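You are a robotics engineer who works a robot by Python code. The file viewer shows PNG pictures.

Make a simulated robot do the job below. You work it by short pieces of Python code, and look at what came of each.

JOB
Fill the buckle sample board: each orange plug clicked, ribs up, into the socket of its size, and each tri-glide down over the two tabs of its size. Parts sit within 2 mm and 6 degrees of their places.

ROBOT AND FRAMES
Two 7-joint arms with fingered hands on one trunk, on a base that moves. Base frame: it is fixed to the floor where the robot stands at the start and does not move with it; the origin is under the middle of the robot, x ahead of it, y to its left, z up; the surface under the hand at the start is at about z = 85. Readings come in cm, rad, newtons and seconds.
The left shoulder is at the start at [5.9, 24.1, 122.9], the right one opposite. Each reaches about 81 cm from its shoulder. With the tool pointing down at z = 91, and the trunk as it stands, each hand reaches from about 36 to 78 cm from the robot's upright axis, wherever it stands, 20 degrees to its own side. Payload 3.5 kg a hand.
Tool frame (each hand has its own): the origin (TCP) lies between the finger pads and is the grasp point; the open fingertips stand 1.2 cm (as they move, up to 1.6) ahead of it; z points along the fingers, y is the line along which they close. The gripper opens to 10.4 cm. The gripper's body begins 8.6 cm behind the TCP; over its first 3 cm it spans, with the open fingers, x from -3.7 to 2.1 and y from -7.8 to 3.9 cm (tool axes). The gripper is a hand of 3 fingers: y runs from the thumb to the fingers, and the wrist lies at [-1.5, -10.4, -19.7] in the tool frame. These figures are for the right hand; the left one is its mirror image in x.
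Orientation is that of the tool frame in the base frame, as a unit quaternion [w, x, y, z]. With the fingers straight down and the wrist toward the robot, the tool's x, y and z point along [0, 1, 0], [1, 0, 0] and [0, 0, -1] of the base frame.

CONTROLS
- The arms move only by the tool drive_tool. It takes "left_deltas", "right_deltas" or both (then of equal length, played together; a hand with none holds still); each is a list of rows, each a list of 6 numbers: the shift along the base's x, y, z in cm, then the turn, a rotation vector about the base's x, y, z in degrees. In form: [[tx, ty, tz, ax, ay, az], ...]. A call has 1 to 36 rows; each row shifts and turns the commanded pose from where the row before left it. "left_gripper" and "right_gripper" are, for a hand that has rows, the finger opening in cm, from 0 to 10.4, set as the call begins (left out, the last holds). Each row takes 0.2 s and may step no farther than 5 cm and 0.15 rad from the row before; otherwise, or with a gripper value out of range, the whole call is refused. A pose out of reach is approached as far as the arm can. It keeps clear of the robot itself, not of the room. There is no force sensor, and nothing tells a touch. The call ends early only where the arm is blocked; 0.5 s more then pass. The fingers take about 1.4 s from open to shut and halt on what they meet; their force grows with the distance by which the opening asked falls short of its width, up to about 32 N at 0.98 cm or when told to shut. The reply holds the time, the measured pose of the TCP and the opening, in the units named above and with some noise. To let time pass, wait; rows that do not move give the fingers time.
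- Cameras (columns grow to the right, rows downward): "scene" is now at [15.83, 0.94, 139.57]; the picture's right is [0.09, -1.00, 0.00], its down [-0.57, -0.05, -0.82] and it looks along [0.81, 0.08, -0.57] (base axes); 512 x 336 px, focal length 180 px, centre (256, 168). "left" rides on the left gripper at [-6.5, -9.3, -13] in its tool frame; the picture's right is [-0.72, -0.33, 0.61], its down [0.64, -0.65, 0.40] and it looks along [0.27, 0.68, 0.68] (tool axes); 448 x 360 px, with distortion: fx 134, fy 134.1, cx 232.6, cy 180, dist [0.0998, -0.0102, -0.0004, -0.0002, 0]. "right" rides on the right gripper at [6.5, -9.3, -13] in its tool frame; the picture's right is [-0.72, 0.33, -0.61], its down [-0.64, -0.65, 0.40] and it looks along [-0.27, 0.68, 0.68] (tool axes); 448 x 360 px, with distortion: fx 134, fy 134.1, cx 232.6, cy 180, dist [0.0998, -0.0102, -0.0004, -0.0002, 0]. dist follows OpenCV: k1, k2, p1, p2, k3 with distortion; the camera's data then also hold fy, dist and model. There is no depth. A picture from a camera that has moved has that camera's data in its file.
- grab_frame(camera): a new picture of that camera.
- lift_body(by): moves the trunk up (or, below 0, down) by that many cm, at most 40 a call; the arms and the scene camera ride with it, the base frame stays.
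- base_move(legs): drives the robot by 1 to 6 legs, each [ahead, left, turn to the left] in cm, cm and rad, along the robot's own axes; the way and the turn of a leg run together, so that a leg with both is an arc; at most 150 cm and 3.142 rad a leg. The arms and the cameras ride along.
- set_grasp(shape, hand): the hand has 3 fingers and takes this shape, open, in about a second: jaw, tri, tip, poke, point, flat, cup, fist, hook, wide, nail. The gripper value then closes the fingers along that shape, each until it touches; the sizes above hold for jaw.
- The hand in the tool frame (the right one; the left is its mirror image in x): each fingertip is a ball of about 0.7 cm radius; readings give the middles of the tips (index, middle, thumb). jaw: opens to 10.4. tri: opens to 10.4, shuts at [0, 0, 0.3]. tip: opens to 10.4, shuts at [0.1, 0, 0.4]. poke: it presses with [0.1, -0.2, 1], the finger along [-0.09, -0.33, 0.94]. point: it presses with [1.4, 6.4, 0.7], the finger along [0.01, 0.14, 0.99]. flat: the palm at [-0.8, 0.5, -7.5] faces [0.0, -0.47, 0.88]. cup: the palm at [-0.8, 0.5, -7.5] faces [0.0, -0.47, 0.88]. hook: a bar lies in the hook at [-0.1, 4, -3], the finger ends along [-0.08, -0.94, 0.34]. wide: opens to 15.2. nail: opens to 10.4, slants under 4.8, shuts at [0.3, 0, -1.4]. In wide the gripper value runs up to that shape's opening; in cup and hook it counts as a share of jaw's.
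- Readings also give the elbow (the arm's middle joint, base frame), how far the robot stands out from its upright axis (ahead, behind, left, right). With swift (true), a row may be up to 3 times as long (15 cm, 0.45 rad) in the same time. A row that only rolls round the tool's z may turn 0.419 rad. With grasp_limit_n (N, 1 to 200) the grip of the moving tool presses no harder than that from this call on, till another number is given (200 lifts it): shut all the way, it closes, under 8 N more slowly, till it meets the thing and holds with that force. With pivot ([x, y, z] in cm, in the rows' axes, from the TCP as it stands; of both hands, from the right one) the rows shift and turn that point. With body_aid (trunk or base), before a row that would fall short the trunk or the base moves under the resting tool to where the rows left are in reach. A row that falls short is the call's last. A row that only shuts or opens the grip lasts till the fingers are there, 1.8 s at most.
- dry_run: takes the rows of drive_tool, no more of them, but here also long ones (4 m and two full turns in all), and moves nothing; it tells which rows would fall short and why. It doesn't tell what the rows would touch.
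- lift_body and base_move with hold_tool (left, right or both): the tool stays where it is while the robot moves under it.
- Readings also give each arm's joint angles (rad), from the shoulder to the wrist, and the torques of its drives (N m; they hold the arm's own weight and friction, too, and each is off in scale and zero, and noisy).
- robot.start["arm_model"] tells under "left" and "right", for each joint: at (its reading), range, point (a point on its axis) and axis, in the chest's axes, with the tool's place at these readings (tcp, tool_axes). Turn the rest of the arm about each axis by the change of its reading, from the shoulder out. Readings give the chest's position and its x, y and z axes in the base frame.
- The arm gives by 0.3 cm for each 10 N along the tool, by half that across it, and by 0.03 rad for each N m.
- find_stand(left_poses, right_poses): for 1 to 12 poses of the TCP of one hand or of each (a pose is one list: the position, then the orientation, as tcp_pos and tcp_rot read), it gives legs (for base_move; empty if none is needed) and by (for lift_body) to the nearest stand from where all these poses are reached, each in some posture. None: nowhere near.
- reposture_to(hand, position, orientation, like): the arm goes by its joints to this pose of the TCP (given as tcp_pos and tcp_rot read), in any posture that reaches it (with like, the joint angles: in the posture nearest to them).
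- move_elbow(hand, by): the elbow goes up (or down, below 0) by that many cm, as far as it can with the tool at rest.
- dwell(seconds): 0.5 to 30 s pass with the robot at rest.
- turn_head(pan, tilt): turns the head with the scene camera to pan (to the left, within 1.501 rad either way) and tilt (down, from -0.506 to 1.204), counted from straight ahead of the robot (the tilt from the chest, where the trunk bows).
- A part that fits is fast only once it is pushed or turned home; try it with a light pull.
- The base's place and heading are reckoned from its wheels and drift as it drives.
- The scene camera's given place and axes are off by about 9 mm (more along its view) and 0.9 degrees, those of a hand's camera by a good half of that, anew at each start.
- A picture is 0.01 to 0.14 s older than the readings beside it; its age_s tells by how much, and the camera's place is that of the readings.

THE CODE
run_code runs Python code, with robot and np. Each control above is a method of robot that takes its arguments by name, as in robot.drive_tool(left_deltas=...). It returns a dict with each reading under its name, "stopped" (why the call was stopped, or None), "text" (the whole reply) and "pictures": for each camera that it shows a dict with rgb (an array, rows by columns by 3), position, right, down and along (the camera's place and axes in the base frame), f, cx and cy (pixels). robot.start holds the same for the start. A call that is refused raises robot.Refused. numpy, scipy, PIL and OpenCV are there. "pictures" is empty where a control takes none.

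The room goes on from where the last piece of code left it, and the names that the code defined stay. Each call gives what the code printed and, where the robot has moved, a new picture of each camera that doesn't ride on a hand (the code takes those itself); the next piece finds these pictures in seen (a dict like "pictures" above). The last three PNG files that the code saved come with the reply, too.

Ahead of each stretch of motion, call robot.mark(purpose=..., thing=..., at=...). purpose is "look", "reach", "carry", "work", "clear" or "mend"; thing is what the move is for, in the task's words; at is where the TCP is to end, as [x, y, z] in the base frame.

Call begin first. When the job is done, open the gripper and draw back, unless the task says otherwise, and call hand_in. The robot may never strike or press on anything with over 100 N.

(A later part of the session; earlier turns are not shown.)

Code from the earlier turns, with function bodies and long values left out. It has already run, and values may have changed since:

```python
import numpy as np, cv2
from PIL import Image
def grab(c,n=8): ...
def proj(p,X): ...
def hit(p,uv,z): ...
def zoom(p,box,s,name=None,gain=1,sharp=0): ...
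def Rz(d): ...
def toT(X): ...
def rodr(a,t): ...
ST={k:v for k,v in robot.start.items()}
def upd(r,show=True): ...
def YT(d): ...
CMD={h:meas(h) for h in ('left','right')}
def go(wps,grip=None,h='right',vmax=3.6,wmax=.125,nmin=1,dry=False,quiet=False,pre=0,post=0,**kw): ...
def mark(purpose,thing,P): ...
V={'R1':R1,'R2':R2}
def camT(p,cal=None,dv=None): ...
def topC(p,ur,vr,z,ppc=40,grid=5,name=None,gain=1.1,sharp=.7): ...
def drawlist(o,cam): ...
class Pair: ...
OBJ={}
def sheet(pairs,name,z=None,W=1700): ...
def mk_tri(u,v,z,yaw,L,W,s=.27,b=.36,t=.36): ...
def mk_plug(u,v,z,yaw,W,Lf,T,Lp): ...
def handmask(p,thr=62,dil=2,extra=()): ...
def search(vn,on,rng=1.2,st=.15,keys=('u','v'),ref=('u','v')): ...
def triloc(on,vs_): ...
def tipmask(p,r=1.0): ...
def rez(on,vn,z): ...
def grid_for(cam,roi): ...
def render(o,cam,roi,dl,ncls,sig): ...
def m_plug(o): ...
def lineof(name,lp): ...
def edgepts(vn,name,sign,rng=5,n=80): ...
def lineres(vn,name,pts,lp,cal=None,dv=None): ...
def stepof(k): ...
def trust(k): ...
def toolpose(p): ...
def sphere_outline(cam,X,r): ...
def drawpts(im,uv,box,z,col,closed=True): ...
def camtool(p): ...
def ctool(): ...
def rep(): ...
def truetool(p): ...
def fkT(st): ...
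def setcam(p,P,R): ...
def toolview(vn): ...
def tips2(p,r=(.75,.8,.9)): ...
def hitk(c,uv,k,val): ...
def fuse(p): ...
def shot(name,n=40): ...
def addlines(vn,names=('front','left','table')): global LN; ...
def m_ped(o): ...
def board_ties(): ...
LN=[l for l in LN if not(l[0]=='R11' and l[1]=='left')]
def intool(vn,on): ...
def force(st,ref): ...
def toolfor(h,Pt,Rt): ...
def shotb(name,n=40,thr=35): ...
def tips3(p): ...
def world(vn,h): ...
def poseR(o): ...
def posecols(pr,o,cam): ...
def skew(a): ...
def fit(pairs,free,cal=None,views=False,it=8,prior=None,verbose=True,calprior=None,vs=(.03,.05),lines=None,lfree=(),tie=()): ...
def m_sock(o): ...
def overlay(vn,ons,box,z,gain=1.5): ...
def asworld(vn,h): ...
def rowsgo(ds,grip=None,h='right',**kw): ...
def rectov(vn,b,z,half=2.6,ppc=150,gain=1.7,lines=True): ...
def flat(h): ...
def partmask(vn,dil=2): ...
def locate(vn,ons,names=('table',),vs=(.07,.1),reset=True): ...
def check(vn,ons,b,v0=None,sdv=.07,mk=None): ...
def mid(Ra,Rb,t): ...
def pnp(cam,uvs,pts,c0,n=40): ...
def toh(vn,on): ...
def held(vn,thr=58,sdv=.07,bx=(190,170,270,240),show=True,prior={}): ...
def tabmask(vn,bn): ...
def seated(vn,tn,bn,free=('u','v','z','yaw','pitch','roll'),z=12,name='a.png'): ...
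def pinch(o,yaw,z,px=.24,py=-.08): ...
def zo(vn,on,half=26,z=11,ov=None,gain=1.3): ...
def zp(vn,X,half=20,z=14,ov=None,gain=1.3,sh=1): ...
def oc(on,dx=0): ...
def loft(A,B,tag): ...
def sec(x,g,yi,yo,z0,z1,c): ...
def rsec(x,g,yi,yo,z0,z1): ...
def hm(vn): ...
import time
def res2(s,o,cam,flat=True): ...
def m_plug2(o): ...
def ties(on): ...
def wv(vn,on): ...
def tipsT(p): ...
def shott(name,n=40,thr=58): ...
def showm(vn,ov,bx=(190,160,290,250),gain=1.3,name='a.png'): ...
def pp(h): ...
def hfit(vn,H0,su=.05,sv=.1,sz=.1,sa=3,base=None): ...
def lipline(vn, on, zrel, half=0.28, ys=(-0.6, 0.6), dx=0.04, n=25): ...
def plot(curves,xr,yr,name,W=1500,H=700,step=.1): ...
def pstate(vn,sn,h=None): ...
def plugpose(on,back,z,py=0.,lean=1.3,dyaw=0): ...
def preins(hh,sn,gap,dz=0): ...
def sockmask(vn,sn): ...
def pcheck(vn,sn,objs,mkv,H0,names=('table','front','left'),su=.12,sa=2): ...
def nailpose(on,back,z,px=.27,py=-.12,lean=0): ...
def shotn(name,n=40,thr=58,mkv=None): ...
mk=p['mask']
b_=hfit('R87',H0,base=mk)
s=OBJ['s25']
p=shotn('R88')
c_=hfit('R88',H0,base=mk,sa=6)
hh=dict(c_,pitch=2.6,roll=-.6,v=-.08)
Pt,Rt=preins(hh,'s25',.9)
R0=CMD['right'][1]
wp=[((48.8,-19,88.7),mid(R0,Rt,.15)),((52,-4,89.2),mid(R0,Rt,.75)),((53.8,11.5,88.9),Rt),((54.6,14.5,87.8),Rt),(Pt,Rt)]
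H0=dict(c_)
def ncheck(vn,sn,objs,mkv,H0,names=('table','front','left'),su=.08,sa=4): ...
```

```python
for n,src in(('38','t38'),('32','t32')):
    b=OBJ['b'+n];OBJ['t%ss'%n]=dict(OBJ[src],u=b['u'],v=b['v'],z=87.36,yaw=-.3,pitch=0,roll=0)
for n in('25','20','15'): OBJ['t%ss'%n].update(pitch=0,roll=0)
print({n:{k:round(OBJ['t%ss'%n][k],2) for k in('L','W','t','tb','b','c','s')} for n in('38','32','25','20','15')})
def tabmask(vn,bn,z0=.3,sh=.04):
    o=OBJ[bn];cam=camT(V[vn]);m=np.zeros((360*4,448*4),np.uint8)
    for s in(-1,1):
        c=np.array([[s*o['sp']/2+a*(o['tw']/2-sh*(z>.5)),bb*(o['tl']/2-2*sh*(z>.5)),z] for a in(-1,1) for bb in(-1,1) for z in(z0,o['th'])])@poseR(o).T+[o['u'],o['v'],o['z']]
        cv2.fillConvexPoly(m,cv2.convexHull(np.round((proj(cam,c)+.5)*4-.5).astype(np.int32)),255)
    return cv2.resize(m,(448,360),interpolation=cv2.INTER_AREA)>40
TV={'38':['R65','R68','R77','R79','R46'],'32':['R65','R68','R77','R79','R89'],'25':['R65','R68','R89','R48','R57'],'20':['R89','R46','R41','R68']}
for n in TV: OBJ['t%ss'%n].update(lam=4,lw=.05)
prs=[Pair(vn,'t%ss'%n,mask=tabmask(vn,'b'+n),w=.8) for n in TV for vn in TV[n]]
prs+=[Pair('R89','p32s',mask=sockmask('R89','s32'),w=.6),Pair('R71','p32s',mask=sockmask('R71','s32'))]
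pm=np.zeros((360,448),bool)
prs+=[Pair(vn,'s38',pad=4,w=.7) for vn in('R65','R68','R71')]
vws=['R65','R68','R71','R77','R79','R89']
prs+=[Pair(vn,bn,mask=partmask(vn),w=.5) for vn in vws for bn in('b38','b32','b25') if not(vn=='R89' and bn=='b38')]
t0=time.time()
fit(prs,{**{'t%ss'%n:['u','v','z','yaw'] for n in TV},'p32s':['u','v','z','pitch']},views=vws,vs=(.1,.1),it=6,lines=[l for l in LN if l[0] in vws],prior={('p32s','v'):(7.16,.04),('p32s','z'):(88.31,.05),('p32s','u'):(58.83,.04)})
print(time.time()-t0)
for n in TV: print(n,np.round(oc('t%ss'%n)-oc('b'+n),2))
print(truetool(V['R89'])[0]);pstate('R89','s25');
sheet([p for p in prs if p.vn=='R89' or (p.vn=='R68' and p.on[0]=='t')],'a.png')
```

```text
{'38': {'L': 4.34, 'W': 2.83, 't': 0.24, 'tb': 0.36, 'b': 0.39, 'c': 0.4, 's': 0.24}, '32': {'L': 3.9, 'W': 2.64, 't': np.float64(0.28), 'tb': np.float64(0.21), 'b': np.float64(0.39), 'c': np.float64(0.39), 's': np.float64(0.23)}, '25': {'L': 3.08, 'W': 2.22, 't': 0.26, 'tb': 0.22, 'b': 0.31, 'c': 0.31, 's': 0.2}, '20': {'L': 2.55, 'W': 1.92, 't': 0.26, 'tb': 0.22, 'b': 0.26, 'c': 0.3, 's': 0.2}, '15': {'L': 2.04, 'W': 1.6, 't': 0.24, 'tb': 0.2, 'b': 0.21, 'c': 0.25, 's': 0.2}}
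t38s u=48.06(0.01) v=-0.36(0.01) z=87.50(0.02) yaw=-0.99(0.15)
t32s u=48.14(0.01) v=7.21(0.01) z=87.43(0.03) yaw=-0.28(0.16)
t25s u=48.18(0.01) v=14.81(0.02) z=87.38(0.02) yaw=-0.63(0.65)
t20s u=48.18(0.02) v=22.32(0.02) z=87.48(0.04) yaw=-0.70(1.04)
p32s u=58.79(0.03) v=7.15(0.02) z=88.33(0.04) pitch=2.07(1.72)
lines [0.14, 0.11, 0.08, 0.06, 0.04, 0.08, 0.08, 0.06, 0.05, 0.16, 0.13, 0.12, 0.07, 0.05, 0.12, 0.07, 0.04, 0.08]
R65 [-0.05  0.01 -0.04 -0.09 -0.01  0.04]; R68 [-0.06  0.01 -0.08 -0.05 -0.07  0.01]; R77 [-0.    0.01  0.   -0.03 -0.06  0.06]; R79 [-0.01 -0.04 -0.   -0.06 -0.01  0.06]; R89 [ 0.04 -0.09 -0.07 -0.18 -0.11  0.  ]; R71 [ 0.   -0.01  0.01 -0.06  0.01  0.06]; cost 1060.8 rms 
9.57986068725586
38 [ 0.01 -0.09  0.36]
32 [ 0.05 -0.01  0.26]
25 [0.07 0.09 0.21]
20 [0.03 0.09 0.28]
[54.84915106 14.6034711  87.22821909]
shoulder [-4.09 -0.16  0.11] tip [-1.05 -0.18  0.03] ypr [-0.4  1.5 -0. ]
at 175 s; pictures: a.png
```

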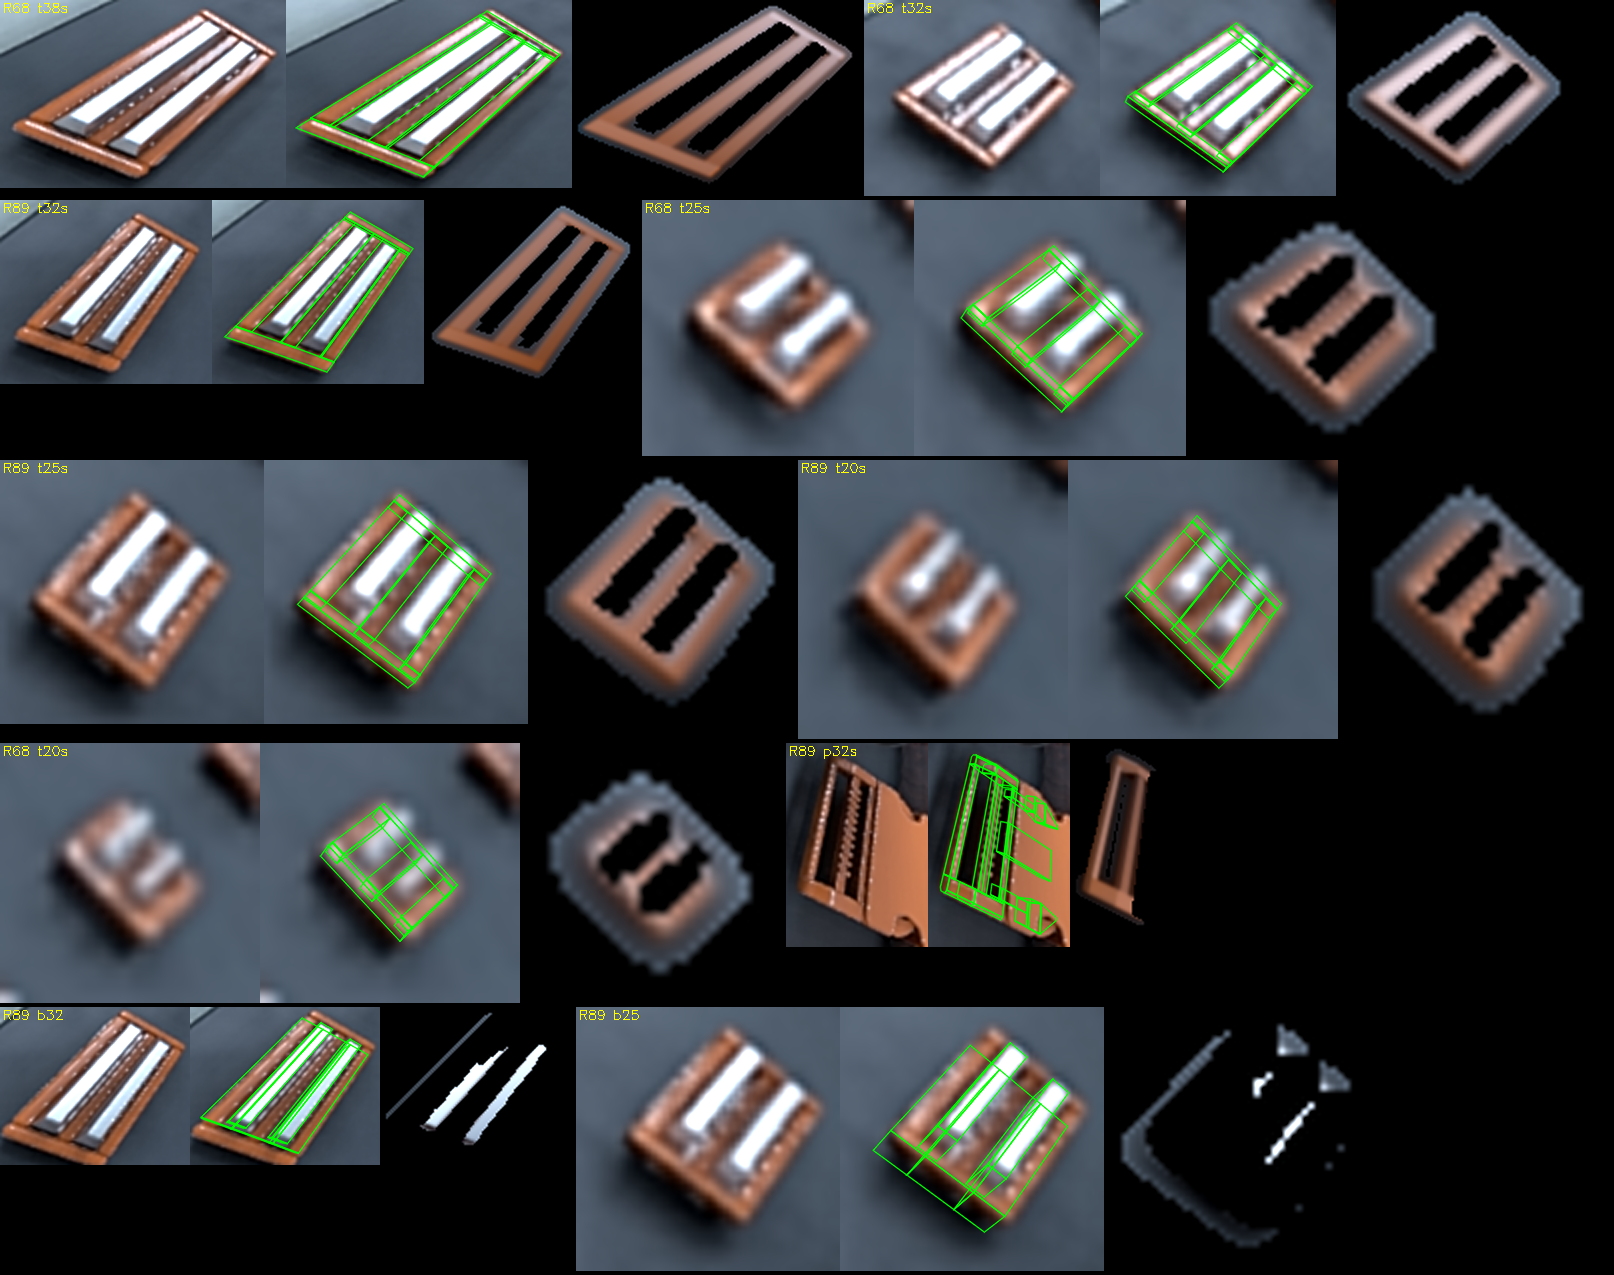

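```python
mark('work','25 mm plug',(58.9,14.9,87.15))
rowsgo([[.35,.14,-.03,0,0,.3],[.5,.03,0],[.55,0,0],[.45,0,0]])
print(ST['right_fingertips'],force(ST,V['R89']['st']))
def locate2(vn,tris,others=(),names=('table','front','left'),vs=(.1,.1)):
    import io,contextlib
    V[vn]['dv']=np.zeros(6)
    with contextlib.redirect_stdout(io.StringIO()): addlines(vn,names)
    prs=[Pair(vn,'t%ss'%n,mask=tabmask(vn,'b'+n),w=.8) for n in tris]+[Pair(vn,'b'+n,mask=partmask(vn),w=.4) for n in tris]
    for on in others: prs.append(Pair(vn,on,mask=sockmask(vn,'s'+on[1:3]),w=.6) if on[0]=='p' else Pair(vn,on,pad=4,w=.7))
    fit(prs,{},views=[vn],vs=vs,it=7,lines=[l for l in LN if l[0]==vn])
    P,R=truetool(V[vn]);print('tool',np.round(P,2),'minus cmd',np.round(P-V[vn]['cmd'][0],2));return prs
def ncheck(vn,sn,tris,others,mkv,H0,su=.08,sa=4):
    p=shotn(vn,thr=35,mkv=mkv)
    locate2(vn,tris,others)
    hfit(vn,H0,su=su,sa=sa,base=sockmask(vn,sn));r=pstate(vn,sn)
    showm(vn,[(asworld(vn,OBJ['h']),(0,255,0)),(sn,(0,255,255))],gain=1.7,bx=(210,175,290,255));return r
ncheck('R90','s25',['32','25','20'],['p32s'],'R88',H0);
```

```text
t 175.9 stop None P [56.74 14.73 87.04] yaw 87.5 err [-0.05 -0.25 -0.11] [ 0.2  0.1 -0.3] open 2.62
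[[0.3, 1.82, -1.51], [-0.96, -0.41, -5.38], [0.22, -2.24, -1.52]] [-0.4 -0.5  0. ]
lines [0.05, 0.04, 0.09]
R90 [-0.   -0.06 -0.04 -0.08 -0.14 -0.08]; cost 300.1 rms [('R90', 't32s', 4.9), ('R90', 't25s', 3.8), ('R90', 't20s', 3.3), ('R90', 'b32', 7.1), ('R90', 'b25', 5.4), ('R90', 'b20', 3.3), ('R90', 'p32s', 4.3)]
tool [56.69 14.72 87.12] minus cmd [-0.11 -0.26 -0.02]
h u=0.19(0.04) v=0.01(0.05) z=0.97(0.06) yaw=7.36(0.53) pitch=13.76(0.84) roll=-1.56(0.67)
cost 532.5 rms [('R90h', 'h', 6.1)]
tip in hand [3.11 0.39 0.25]
shoulder [-2.53  0.03 -0.21] tip [ 0.43  0.31 -0.8 ] ypr [ 5.4 11.2 -1.1]
at 177 s; pictures: scene, a.png
```

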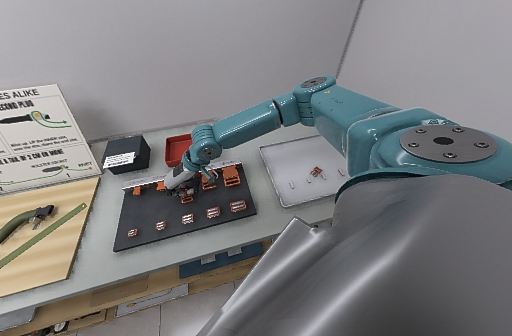

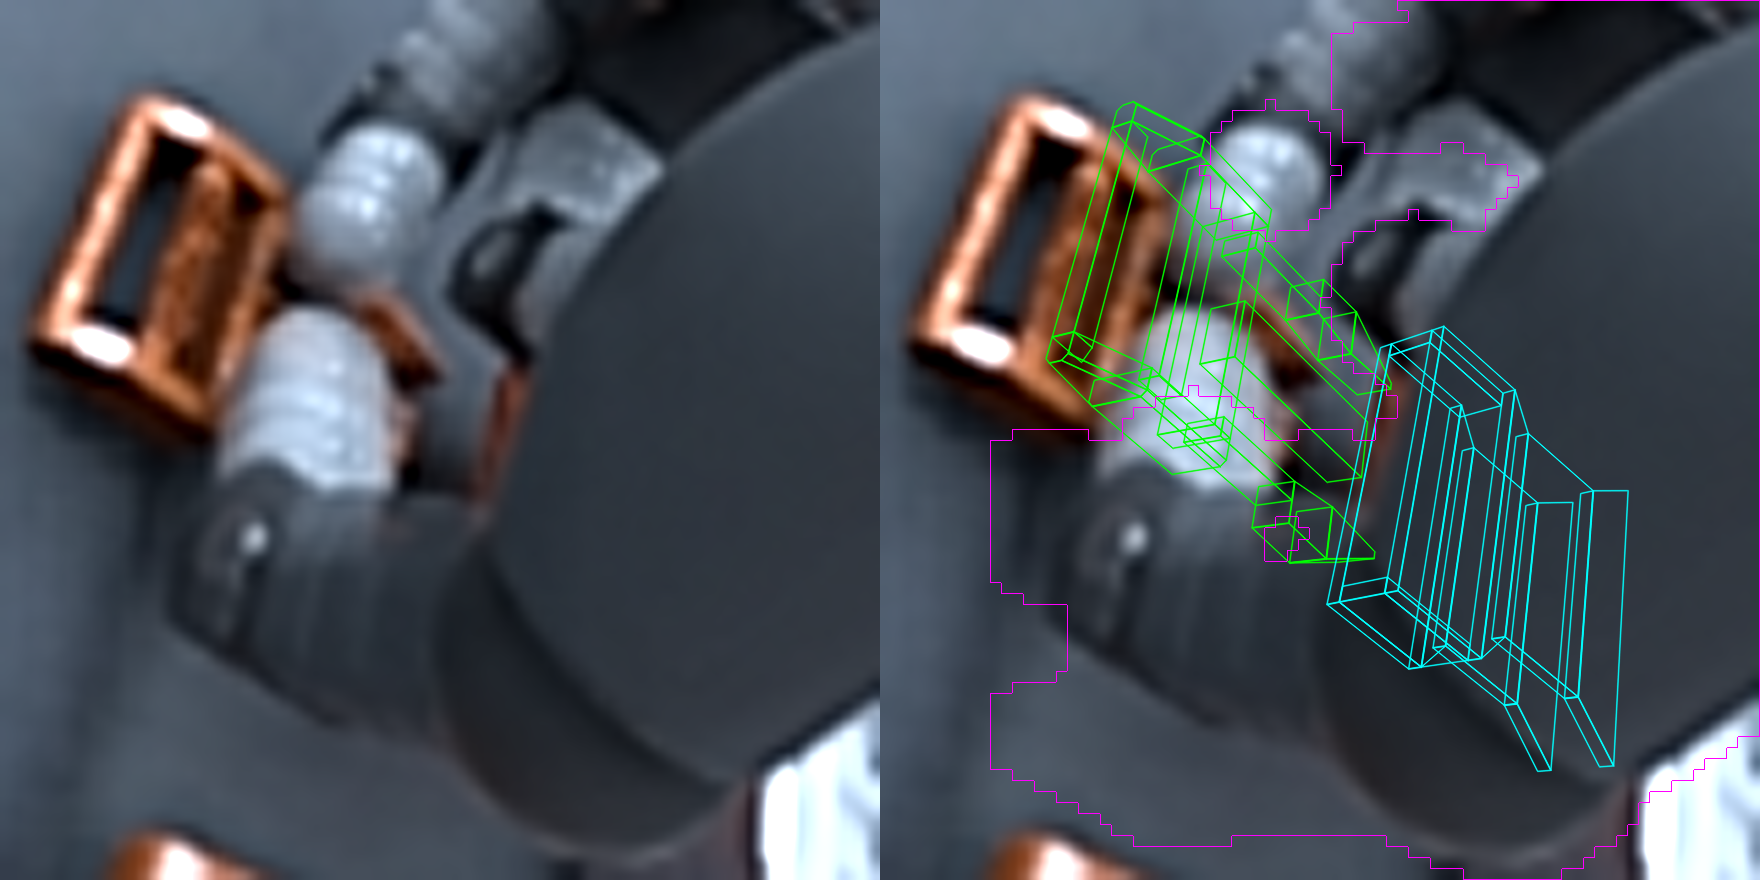

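```python
p=shotn('R91',thr=35);print(p['st']['right_fingertips'],p['st']['right_opening'])
locate2('R91',['32','25','20'],['p32s'])
OBJ['p25b']=dict(OBJ['p25'],z=86.5+.37,pitch=2.4,roll=0,u=55.6,v=14.8,yaw=0)
cam=camT(V['R91'])
for uv in[(210+140/11,175+95/11),(210+35/11,175+345/11),(210+440/11,175+378/11)]: print(np.round(hit(cam,np.array(uv),86.95),2))
Image.fromarray(np.array(zoom(V['R91'],(200,170,280,250),12,None,1.9,1))).save('a.png')
Image.fromarray(np.array(topC(V['R91'],(51,61),(10,20),87.0,90,grid=1,gain=1.9))).save('b.png')
```

```text
[[0.3, 1.82, -1.51], [-0.96, -0.41, -5.38], [0.22, -2.24, -1.52]] 2.62
lines [0.06, 0.05, 0.1]
R91 [-0.   -0.06 -0.04 -0.07 -0.15 -0.07]; cost 299.9 rms [('R91', 't32s', 4.9), ('R91', 't25s', 3.8), ('R91', 't20s', 3.3), ('R91', 'b32', 6.7), ('R91', 'b25', 5.3), ('R91', 'b20', 3.3), ('R91', 'p32s', 4.3)]
tool [56.68 14.72 87.12] minus cmd [-0.11 -0.25 -0.02]
[54.01 16.47 86.95]
[54.16 12.99 86.95]
[59.38 16.09 86.95]
at 177 s; pictures: a.png, b.png
```

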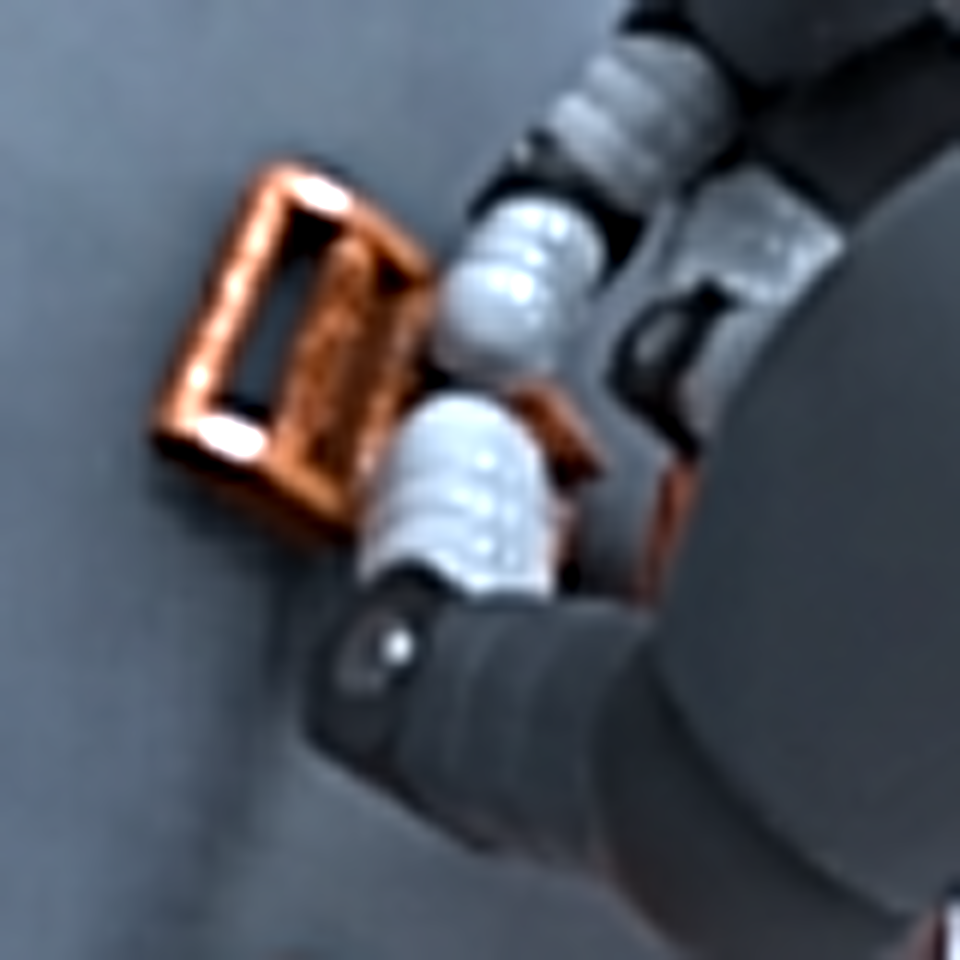

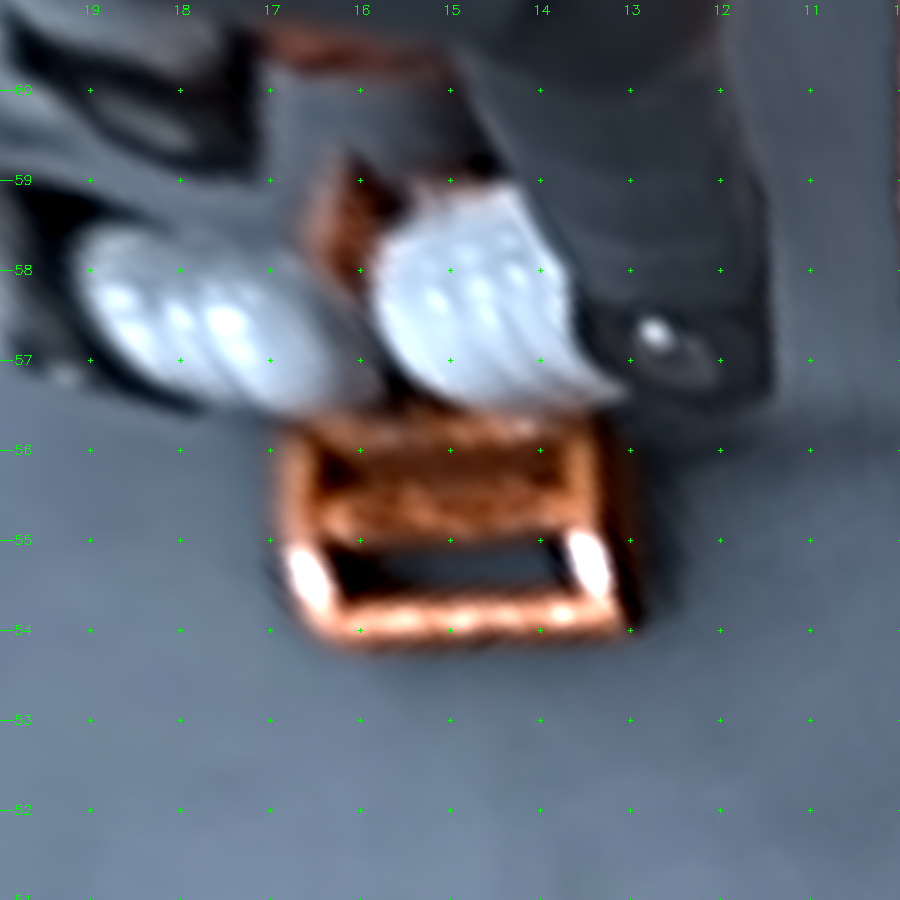

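```python
OBJ['p25b'].update(u=56.25,v=14.72,yaw=1.5)
m=np.zeros((360,448),np.uint8);cv2.circle(m,(242,195),7,1,-1);cv2.circle(m,(238,210),9,1,-1);cv2.circle(m,(238,217),9,1,-1)
pr=Pair('R91','p25b',mask=(m>0)|sockmask('R91','s25'));fit([pr],{'p25b':['u','v','yaw']},it=8)
def tippose(on,back,z,px=.1,py=0.,lean=1.3):
    o=OBJ[on];ax=Rz(o['yaw'])[:,0];R=rodr(ax,np.radians(lean))@YT(o['yaw']+90);P=np.array([o['u'],o['v'],0])-back*ax-R@[px,py,0];P[2]=z;return P,R
P,R=tippose('p25b',1.0,88.9);print(P)
mark('mend','25 mm plug',(P[0],P[1],87.55))
go([(np.r_[P[:2]+[.5,0],89.2],mid(CMD['right'][1],R,.5)),(np.r_[P[:2],90.3],R)],vmax=1.6,grip=4,grasp_limit_n=200)
r=robot.set_grasp(shape='tip',hand='right');upd(r,False);print(ST['right_fingertips'])
go([(np.r_[P[:2],90.1],R),(P,R)],grip=4.2,vmax=.3)
print(ST['right_fingertips'])
```

```text
p25b u=56.19(0.02) v=14.97(0.03) yaw=2.87(0.91)
cost 35.6 rms [('R91', 'p25b', 3.9)]
[55.29366924 14.92026722 88.9       ]
t 178.1 stop None P [55.4  14.81 90.46] yaw 92.8 err [ 0.11 -0.11  0.16] [ 0.1 -0.3 -0.1] open 4.02
[[-0.04, 5.68, 0.4], [-0.89, -0.4, -4.73], [0.05, -5.79, 0.26]]
t 182.4 stop None P [55.31 14.64 88.74] yaw 92.8 err [ 0.02 -0.28 -0.16] [ 0.1 -0.3 -0.1] open 3.98
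[[0.01, 2.82, 0.35], [-0.89, -0.4, -4.73], [0.06, -2.95, 0.29]]
at 182 s; pictures: scene
```

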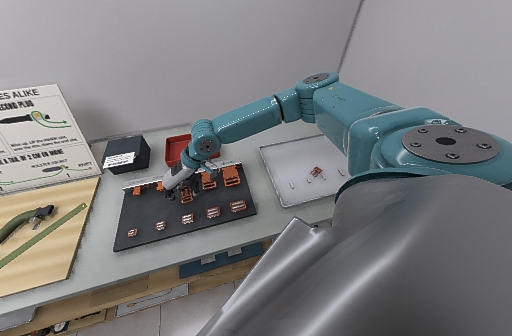

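```python
def shotp(name,n=40,thr=35,mkv=None):
    p=shot(name,n);ex=tipsT(p)+[(257.5,201.5,7.5),(260,207,5)]
    p['mask']=handmask(p,thr=thr,extra=ex)
    if mkv: p['mask']|=V[mkv]['mask']
    toolview(name);return p
p=shotp('R92',mkv='R64');locate2('R92',['32','25','20'],['p32s'])
pr=Pair('R92','p25b');fit([pr],{'p25b':['u','v','yaw']},it=8)
print(pp(toh('R92','p25b')))
showm('R92',[('p25b',(0,255,0)),('s25',(0,255,255))],gain=1.7,bx=(200,170,290,260))
```

```text
lines [0.07, 0.05, 0.08]
R92 [ 0.03 -0.04 -0.05 -0.12 -0.08  0.06]; cost 168.0 rms [('R92', 't32s', 4.3), ('R92', 't25s', 3.6), ('R92', 't20s', 3.2), ('R92', 'b32', 6.7), ('R92', 'b25', 5.2), ('R92', 'b20', 3.1), ('R92', 'p32s', 4.0)]
tool [55.2  14.64 88.79] minus cmd [-0.09 -0.28 -0.11]
p25b u=56.19(0.02) v=14.93(0.03) yaw=2.71(0.76)
cost 34.3 rms [('R92', 'p25b', 3.9)]
{'u': 0.99, 'v': 0.2, 'z': -1.92, 'yaw': -0.09, 'pitch': 2.53, 'roll': -1.29}
at 182 s; pictures: a.png
```

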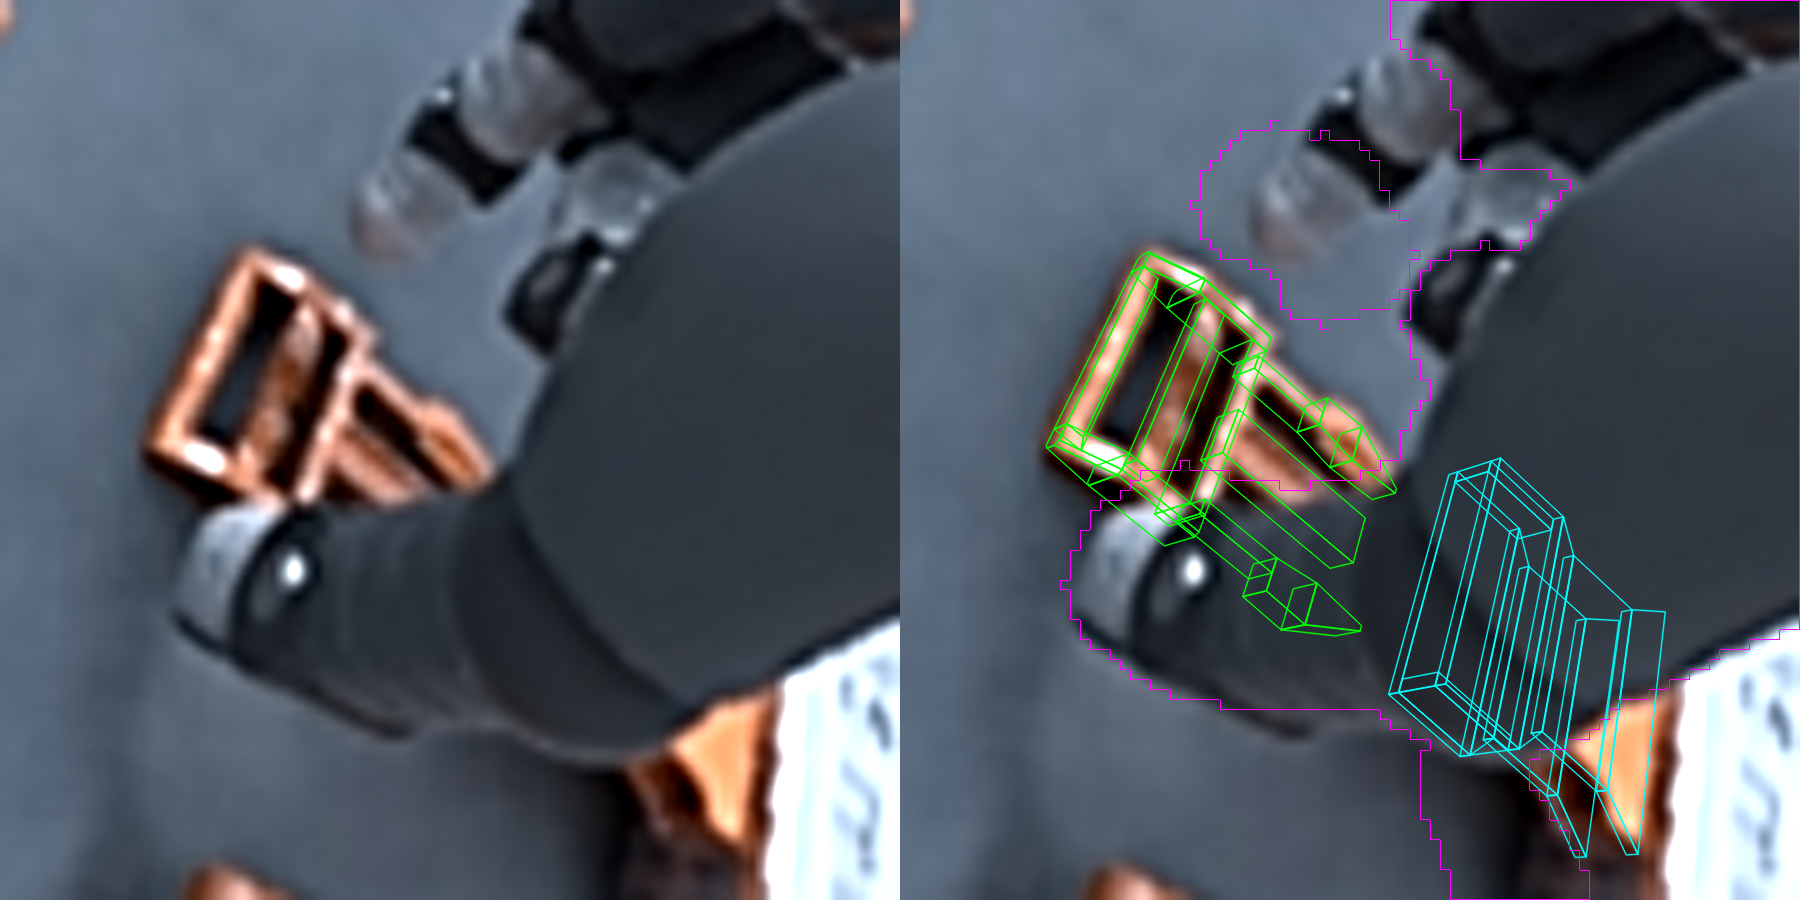

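```python
rowsgo([[.02,.12,-.45],[0,.08,-.55],[0,0,-.28],[0,0,-.12]])
print(ST['right_fingertips'],force(ST,V['R92']['st']))
p=shotp('R93',mkv='R64');locate2('R93',['32','25','20'],['p32s','p25b'][:1])
H0=toh('R93','p25b');print(pp(H0))
showm('R93',[('p25b',(0,255,0))],gain=1.7,bx=(200,170,290,260))
```

```text
t 183.7 stop None P [55.36 15.12 87.86] yaw 92.6 err [ 0.04 -0.    0.36] [-0.2 -0.2 -0.3] open 4.09
[[0.01, 2.82, 0.35], [-0.89, -0.4, -4.73], [0.15, -3.0, 0.29]] [-0.4 -2.   9.3]
lines [0.06, 0.04, 0.07]
R93 [-0.   -0.02 -0.   -0.02 -0.1  -0.02]; cost 214.4 rms [('R93', 't32s', 4.5), ('R93', 't25s', 3.8), ('R93', 't20s', 3.4), ('R93', 'b32', 6.8), ('R93', 'b25', 5.8), ('R93', 'b20', 3.2), ('R93', 'p32s', 4.1)]
tool [55.31 15.07 87.88] minus cmd [-0.01 -0.05  0.38]
{'u': 0.87, 'v': -0.2, 'z': -1.01, 'yaw': -0.03, 'pitch': 2.57, 'roll': -1.04}
at 184 s; pictures: scene, a.png
```

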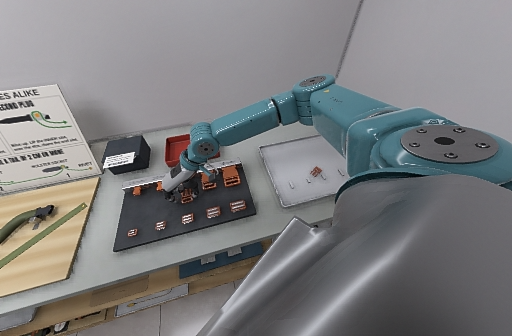

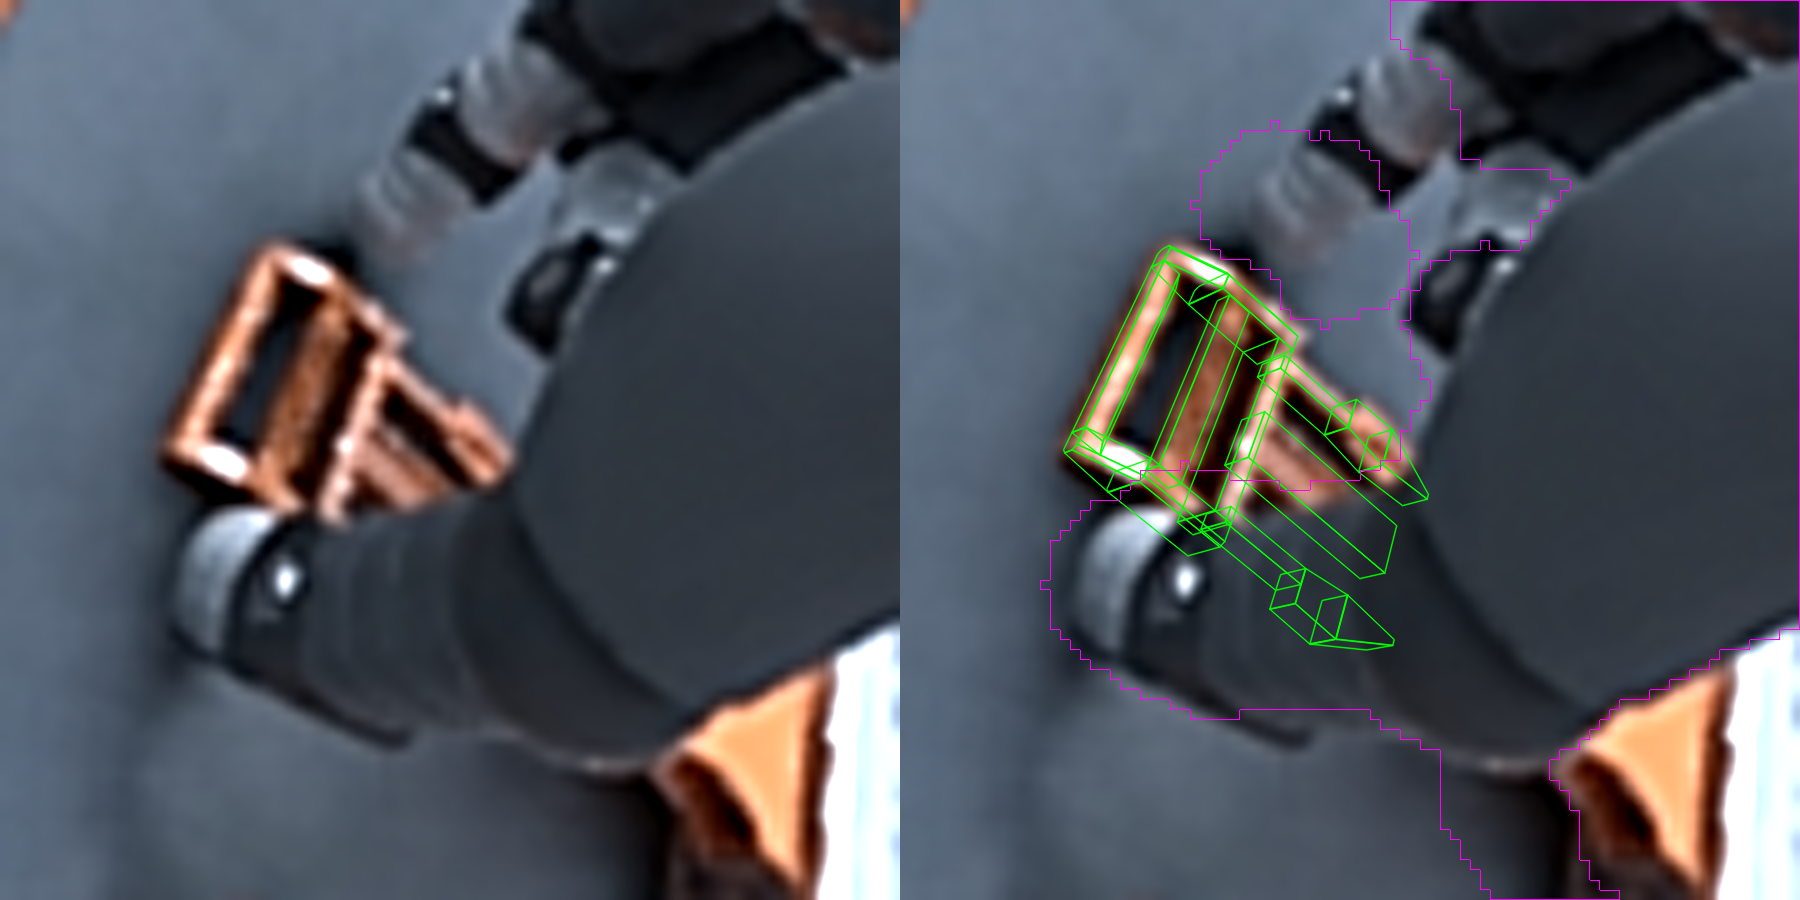

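```python
OBJ['tmp']=dict(OBJ['p25b'])
prs=[Pair('R91','tmp',mask=(m>0)|sockmask('R91','s25')),Pair('R92','tmp'),Pair('R93','tmp')]
fit(prs,{'tmp':['u','v','z','yaw']},it=8)
for k in ['R12','R13','R14','R60','R62','R63','R72','R74','R75','R86','R92','R93']:
    st=V[k]['st'];print(k,np.round(truetool(V[k])[0],2),np.round(V[k]['cmd'][0],2),np.round(toT(st['right_tcp_pos']),2),st['right_fingertips'])
g=grab('scene',30)
Image.fromarray(np.array(zoom(g,(150,150,240,215),16,None,1.5,1))).save('a.png')
Image.fromarray(np.clip(V['R93']['rgb']*1.5,0,255).astype(np.uint8)).resize((1344,1080),Image.BICUBIC).save('b.png')
```

```text
tmp u=56.01(0.04) v=14.61(0.07) z=87.31(0.09) yaw=2.48(0.41)
cost 93.5 rms [('R91', 'tmp', 3.7), ('R92', 'tmp', 3.6), ('R93', 'tmp', 3.6)]
R12 [54.91 -2.72 86.54] [54.78 -2.86 86.5 ] [54.85 -2.69 86.51] [[0.16, 2.51, -1.4], [-0.92, -0.4, -4.86], [0.25, -2.5, -1.51]]
R13 [54.77 -2.65 85.84] [54.73 -2.73 85.55] [54.75 -2.62 85.89] [[0.16, 1.85, -1.49], [-0.95, -0.4, -4.99], [0.16, -2.03, -1.46]]
R14 [54.71 -2.77 88.19] [54.73 -2.73 88.4 ] [54.69 -2.78 88.21] [[0.22, 1.74, -1.4], [-0.89, -0.41, -5.24], [0.16, -2.03, -1.46]]
R60 [ 56.65 -21.48  86.68] [ 56.69 -21.42  86.68] [ 56.75 -21.54  86.73] [[0.76, 3.4, 0.4], [-0.89, 3.35, 0.36], [0.01, -3.36, 0.3]]
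R62 [ 56.56 -21.29  86.53] [ 56.69 -21.34  86.34] [ 56.69 -21.36  86.58] [[0.86, 3.03, 0.43], [-0.74, 3.03, 0.38], [-0.07, -3.16, 0.25]]
R63 [ 56.71 -21.51  86.61] [ 56.69 -21.34  86.34] [ 56.76 -21.45  86.49] [[0.88, 2.5, 0.42], [-0.88, 2.51, 0.46], [-0.02, -2.9, 0.37]]
R72 [ 61.84 -34.05  86.75] [ 61.9  -34.07  86.85] [ 61.94 -34.01  86.74] [[0.75, 3.83, 0.44], [-0.97, 3.78, 0.45], [0.05, -3.96, 0.25]]
R74 [ 61.88 -34.22  86.7 ] [ 61.86 -34.13  86.41] [ 61.68 -34.12  86.59] [[0.88, 3.61, 0.38], [-0.93, 3.66, 0.43], [0.05, -4.17, 0.3]]
R75 [ 61.85 -34.2   86.58] [ 61.86 -34.13  86.41] [ 61.85 -34.22  86.56] [[0.93, 2.65, 0.37], [-0.94, 2.75, 0.33], [-0.03, -3.88, 0.31]]
R86 [ 47.66 -23.54  84.79] [ 47.62 -23.54  84.65] [ 47.67 -23.63  84.76] [[0.16, 2.64, -1.42], [-0.8, -0.39, -4.69], [0.25, -2.78, -1.49]]
R92 [55.2  14.64 88.79] [55.29 14.92 88.9 ] [55.31 14.64 88.74] [[0.01, 2.82, 0.35], [-0.89, -0.4, -4.73], [0.06, -2.95, 0.29]]
R93 [55.31 15.07 87.88] [55.31 15.12 87.5 ] [55.36 15.12 87.86] [[0.01, 2.82, 0.35], [-0.89, -0.4, -4.73], [0.15, -3.0, 0.29]]
at 184 s; pictures: a.png, b.png
```

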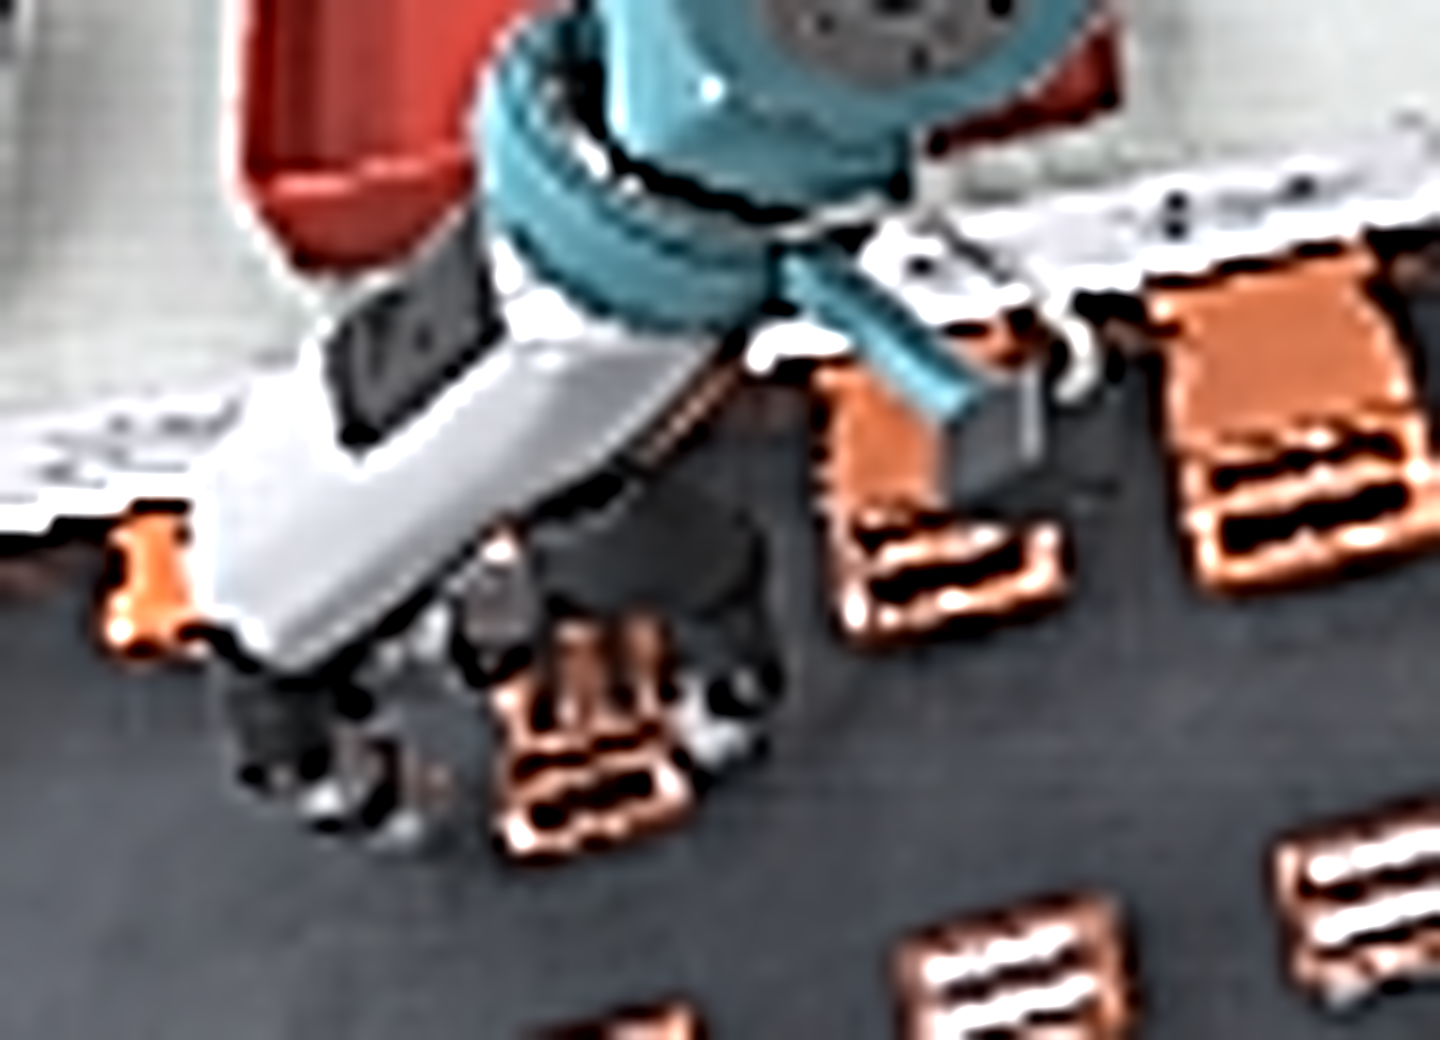

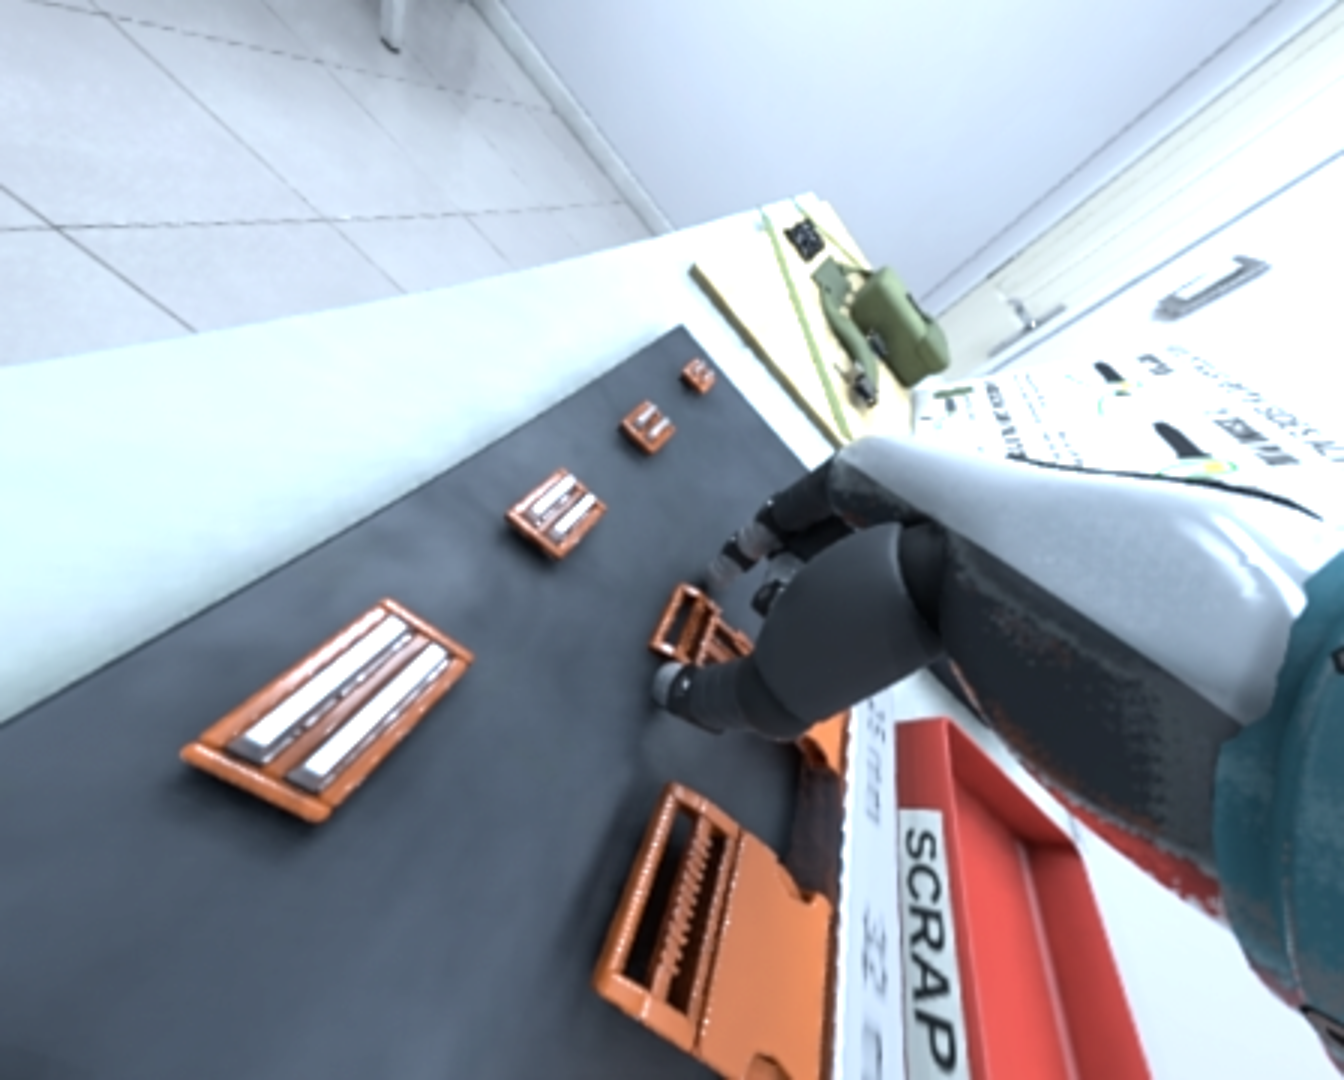

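```python
OBJ['p25b'].update(z=86.72+.37,u=56.1,v=14.79)
fit([Pair('R92','p25b'),Pair('R93','p25b')],{'p25b':['u','v','yaw']},it=6)
ax=Rz(OBJ['p25b']['yaw'])[:,0]*-1.2
rowsgo([[-.07,-.12,.22,*ax],[-.08,-.14,0]])
print(ST['right_fingertips'],force(ST,V['R92']['st']))
p=shotp('R94',mkv='R64');locate2('R94',['32','25','20'],['p32s'])
H0=toh('R94','p25b');print(pp(H0))
```

```text
p25b u=56.10(0.01) v=14.76(0.02) yaw=2.63(0.50)
cost 61.2 rms [('R92', 'p25b', 3.7), ('R93', 'p25b', 3.7)]
t 184.5 stop None P [55.21 14.78 87.84] yaw 92.6 err [ 0.05 -0.08  0.12] [ 0.2 -0.2 -0.3] open 3.83
[[0.01, 2.82, 0.35], [-0.89, -0.4, -4.73], [-0.14, -2.68, 0.31]] [0.1 0.5 4.4]
lines [0.06, 0.05, 0.06]
R94 [ 0.02 -0.08 -0.07 -0.07 -0.1   0.02]; cost 182.7 rms [('R94', 't32s', 4.4), ('R94', 't25s', 3.5), ('R94', 't20s', 2.8), ('R94', 'b32', 6.8), ('R94', 'b25', 5.4), ('R94', 'b20', 2.9), ('R94', 'p32s', 4.0)]
tool [55.19 14.78 87.92] minus cmd [ 0.02 -0.08  0.2 ]
{'u': 0.91, 'v': -0.06, 'z': -0.83, 'yaw': -0.0, 'pitch': 2.5, 'roll': -0.22}
at 185 s; pictures: scene
```

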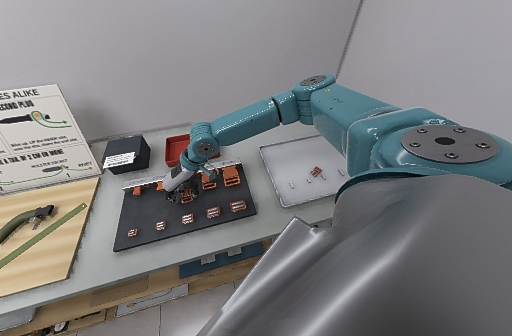

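```python
rowsgo([[0,0,0]],grip=0,grasp_limit_n=10)
print(ST['right_fingertips'],force(ST,V['R92']['st']))
p=shotp('R95',mkv='R64');mk=p['mask']
a=hfit('R94',H0,base=mk);b_=hfit('R95',H0,base=mk)
showm('R95h',[('h',(0,255,0))],gain=1.7,bx=(200,170,290,260))
```

```text
t 185.8 stop None P [55.24 14.76 87.98] yaw 92.6 err [ 0.07 -0.1   0.26] [ 0.1 -0.  -0.3] open 2.52
[[0.0, 1.95, 0.37], [-0.87, -0.43, -5.1], [-0.14, -2.29, 0.31]] [-0.2 -1.3  5.2]
h u=0.86(0.03) v=-0.08(0.04) z=-0.78(0.05) yaw=0.79(0.38) pitch=4.02(0.80) roll=0.71(0.76)
cost 167.6 rms [('R94h', 'h', 3.7)]
tip in hand [ 3.89 -0.04 -0.99]
h u=0.86(0.03) v=-0.04(0.04) z=-0.75(0.05) yaw=1.20(0.37) pitch=3.17(0.74) roll=0.19(0.71)
cost 196.1 rms [('R95h', 'h', 4.0)]
tip in hand [ 3.89  0.02 -0.92]
at 186 s; pictures: scene, a.png
```

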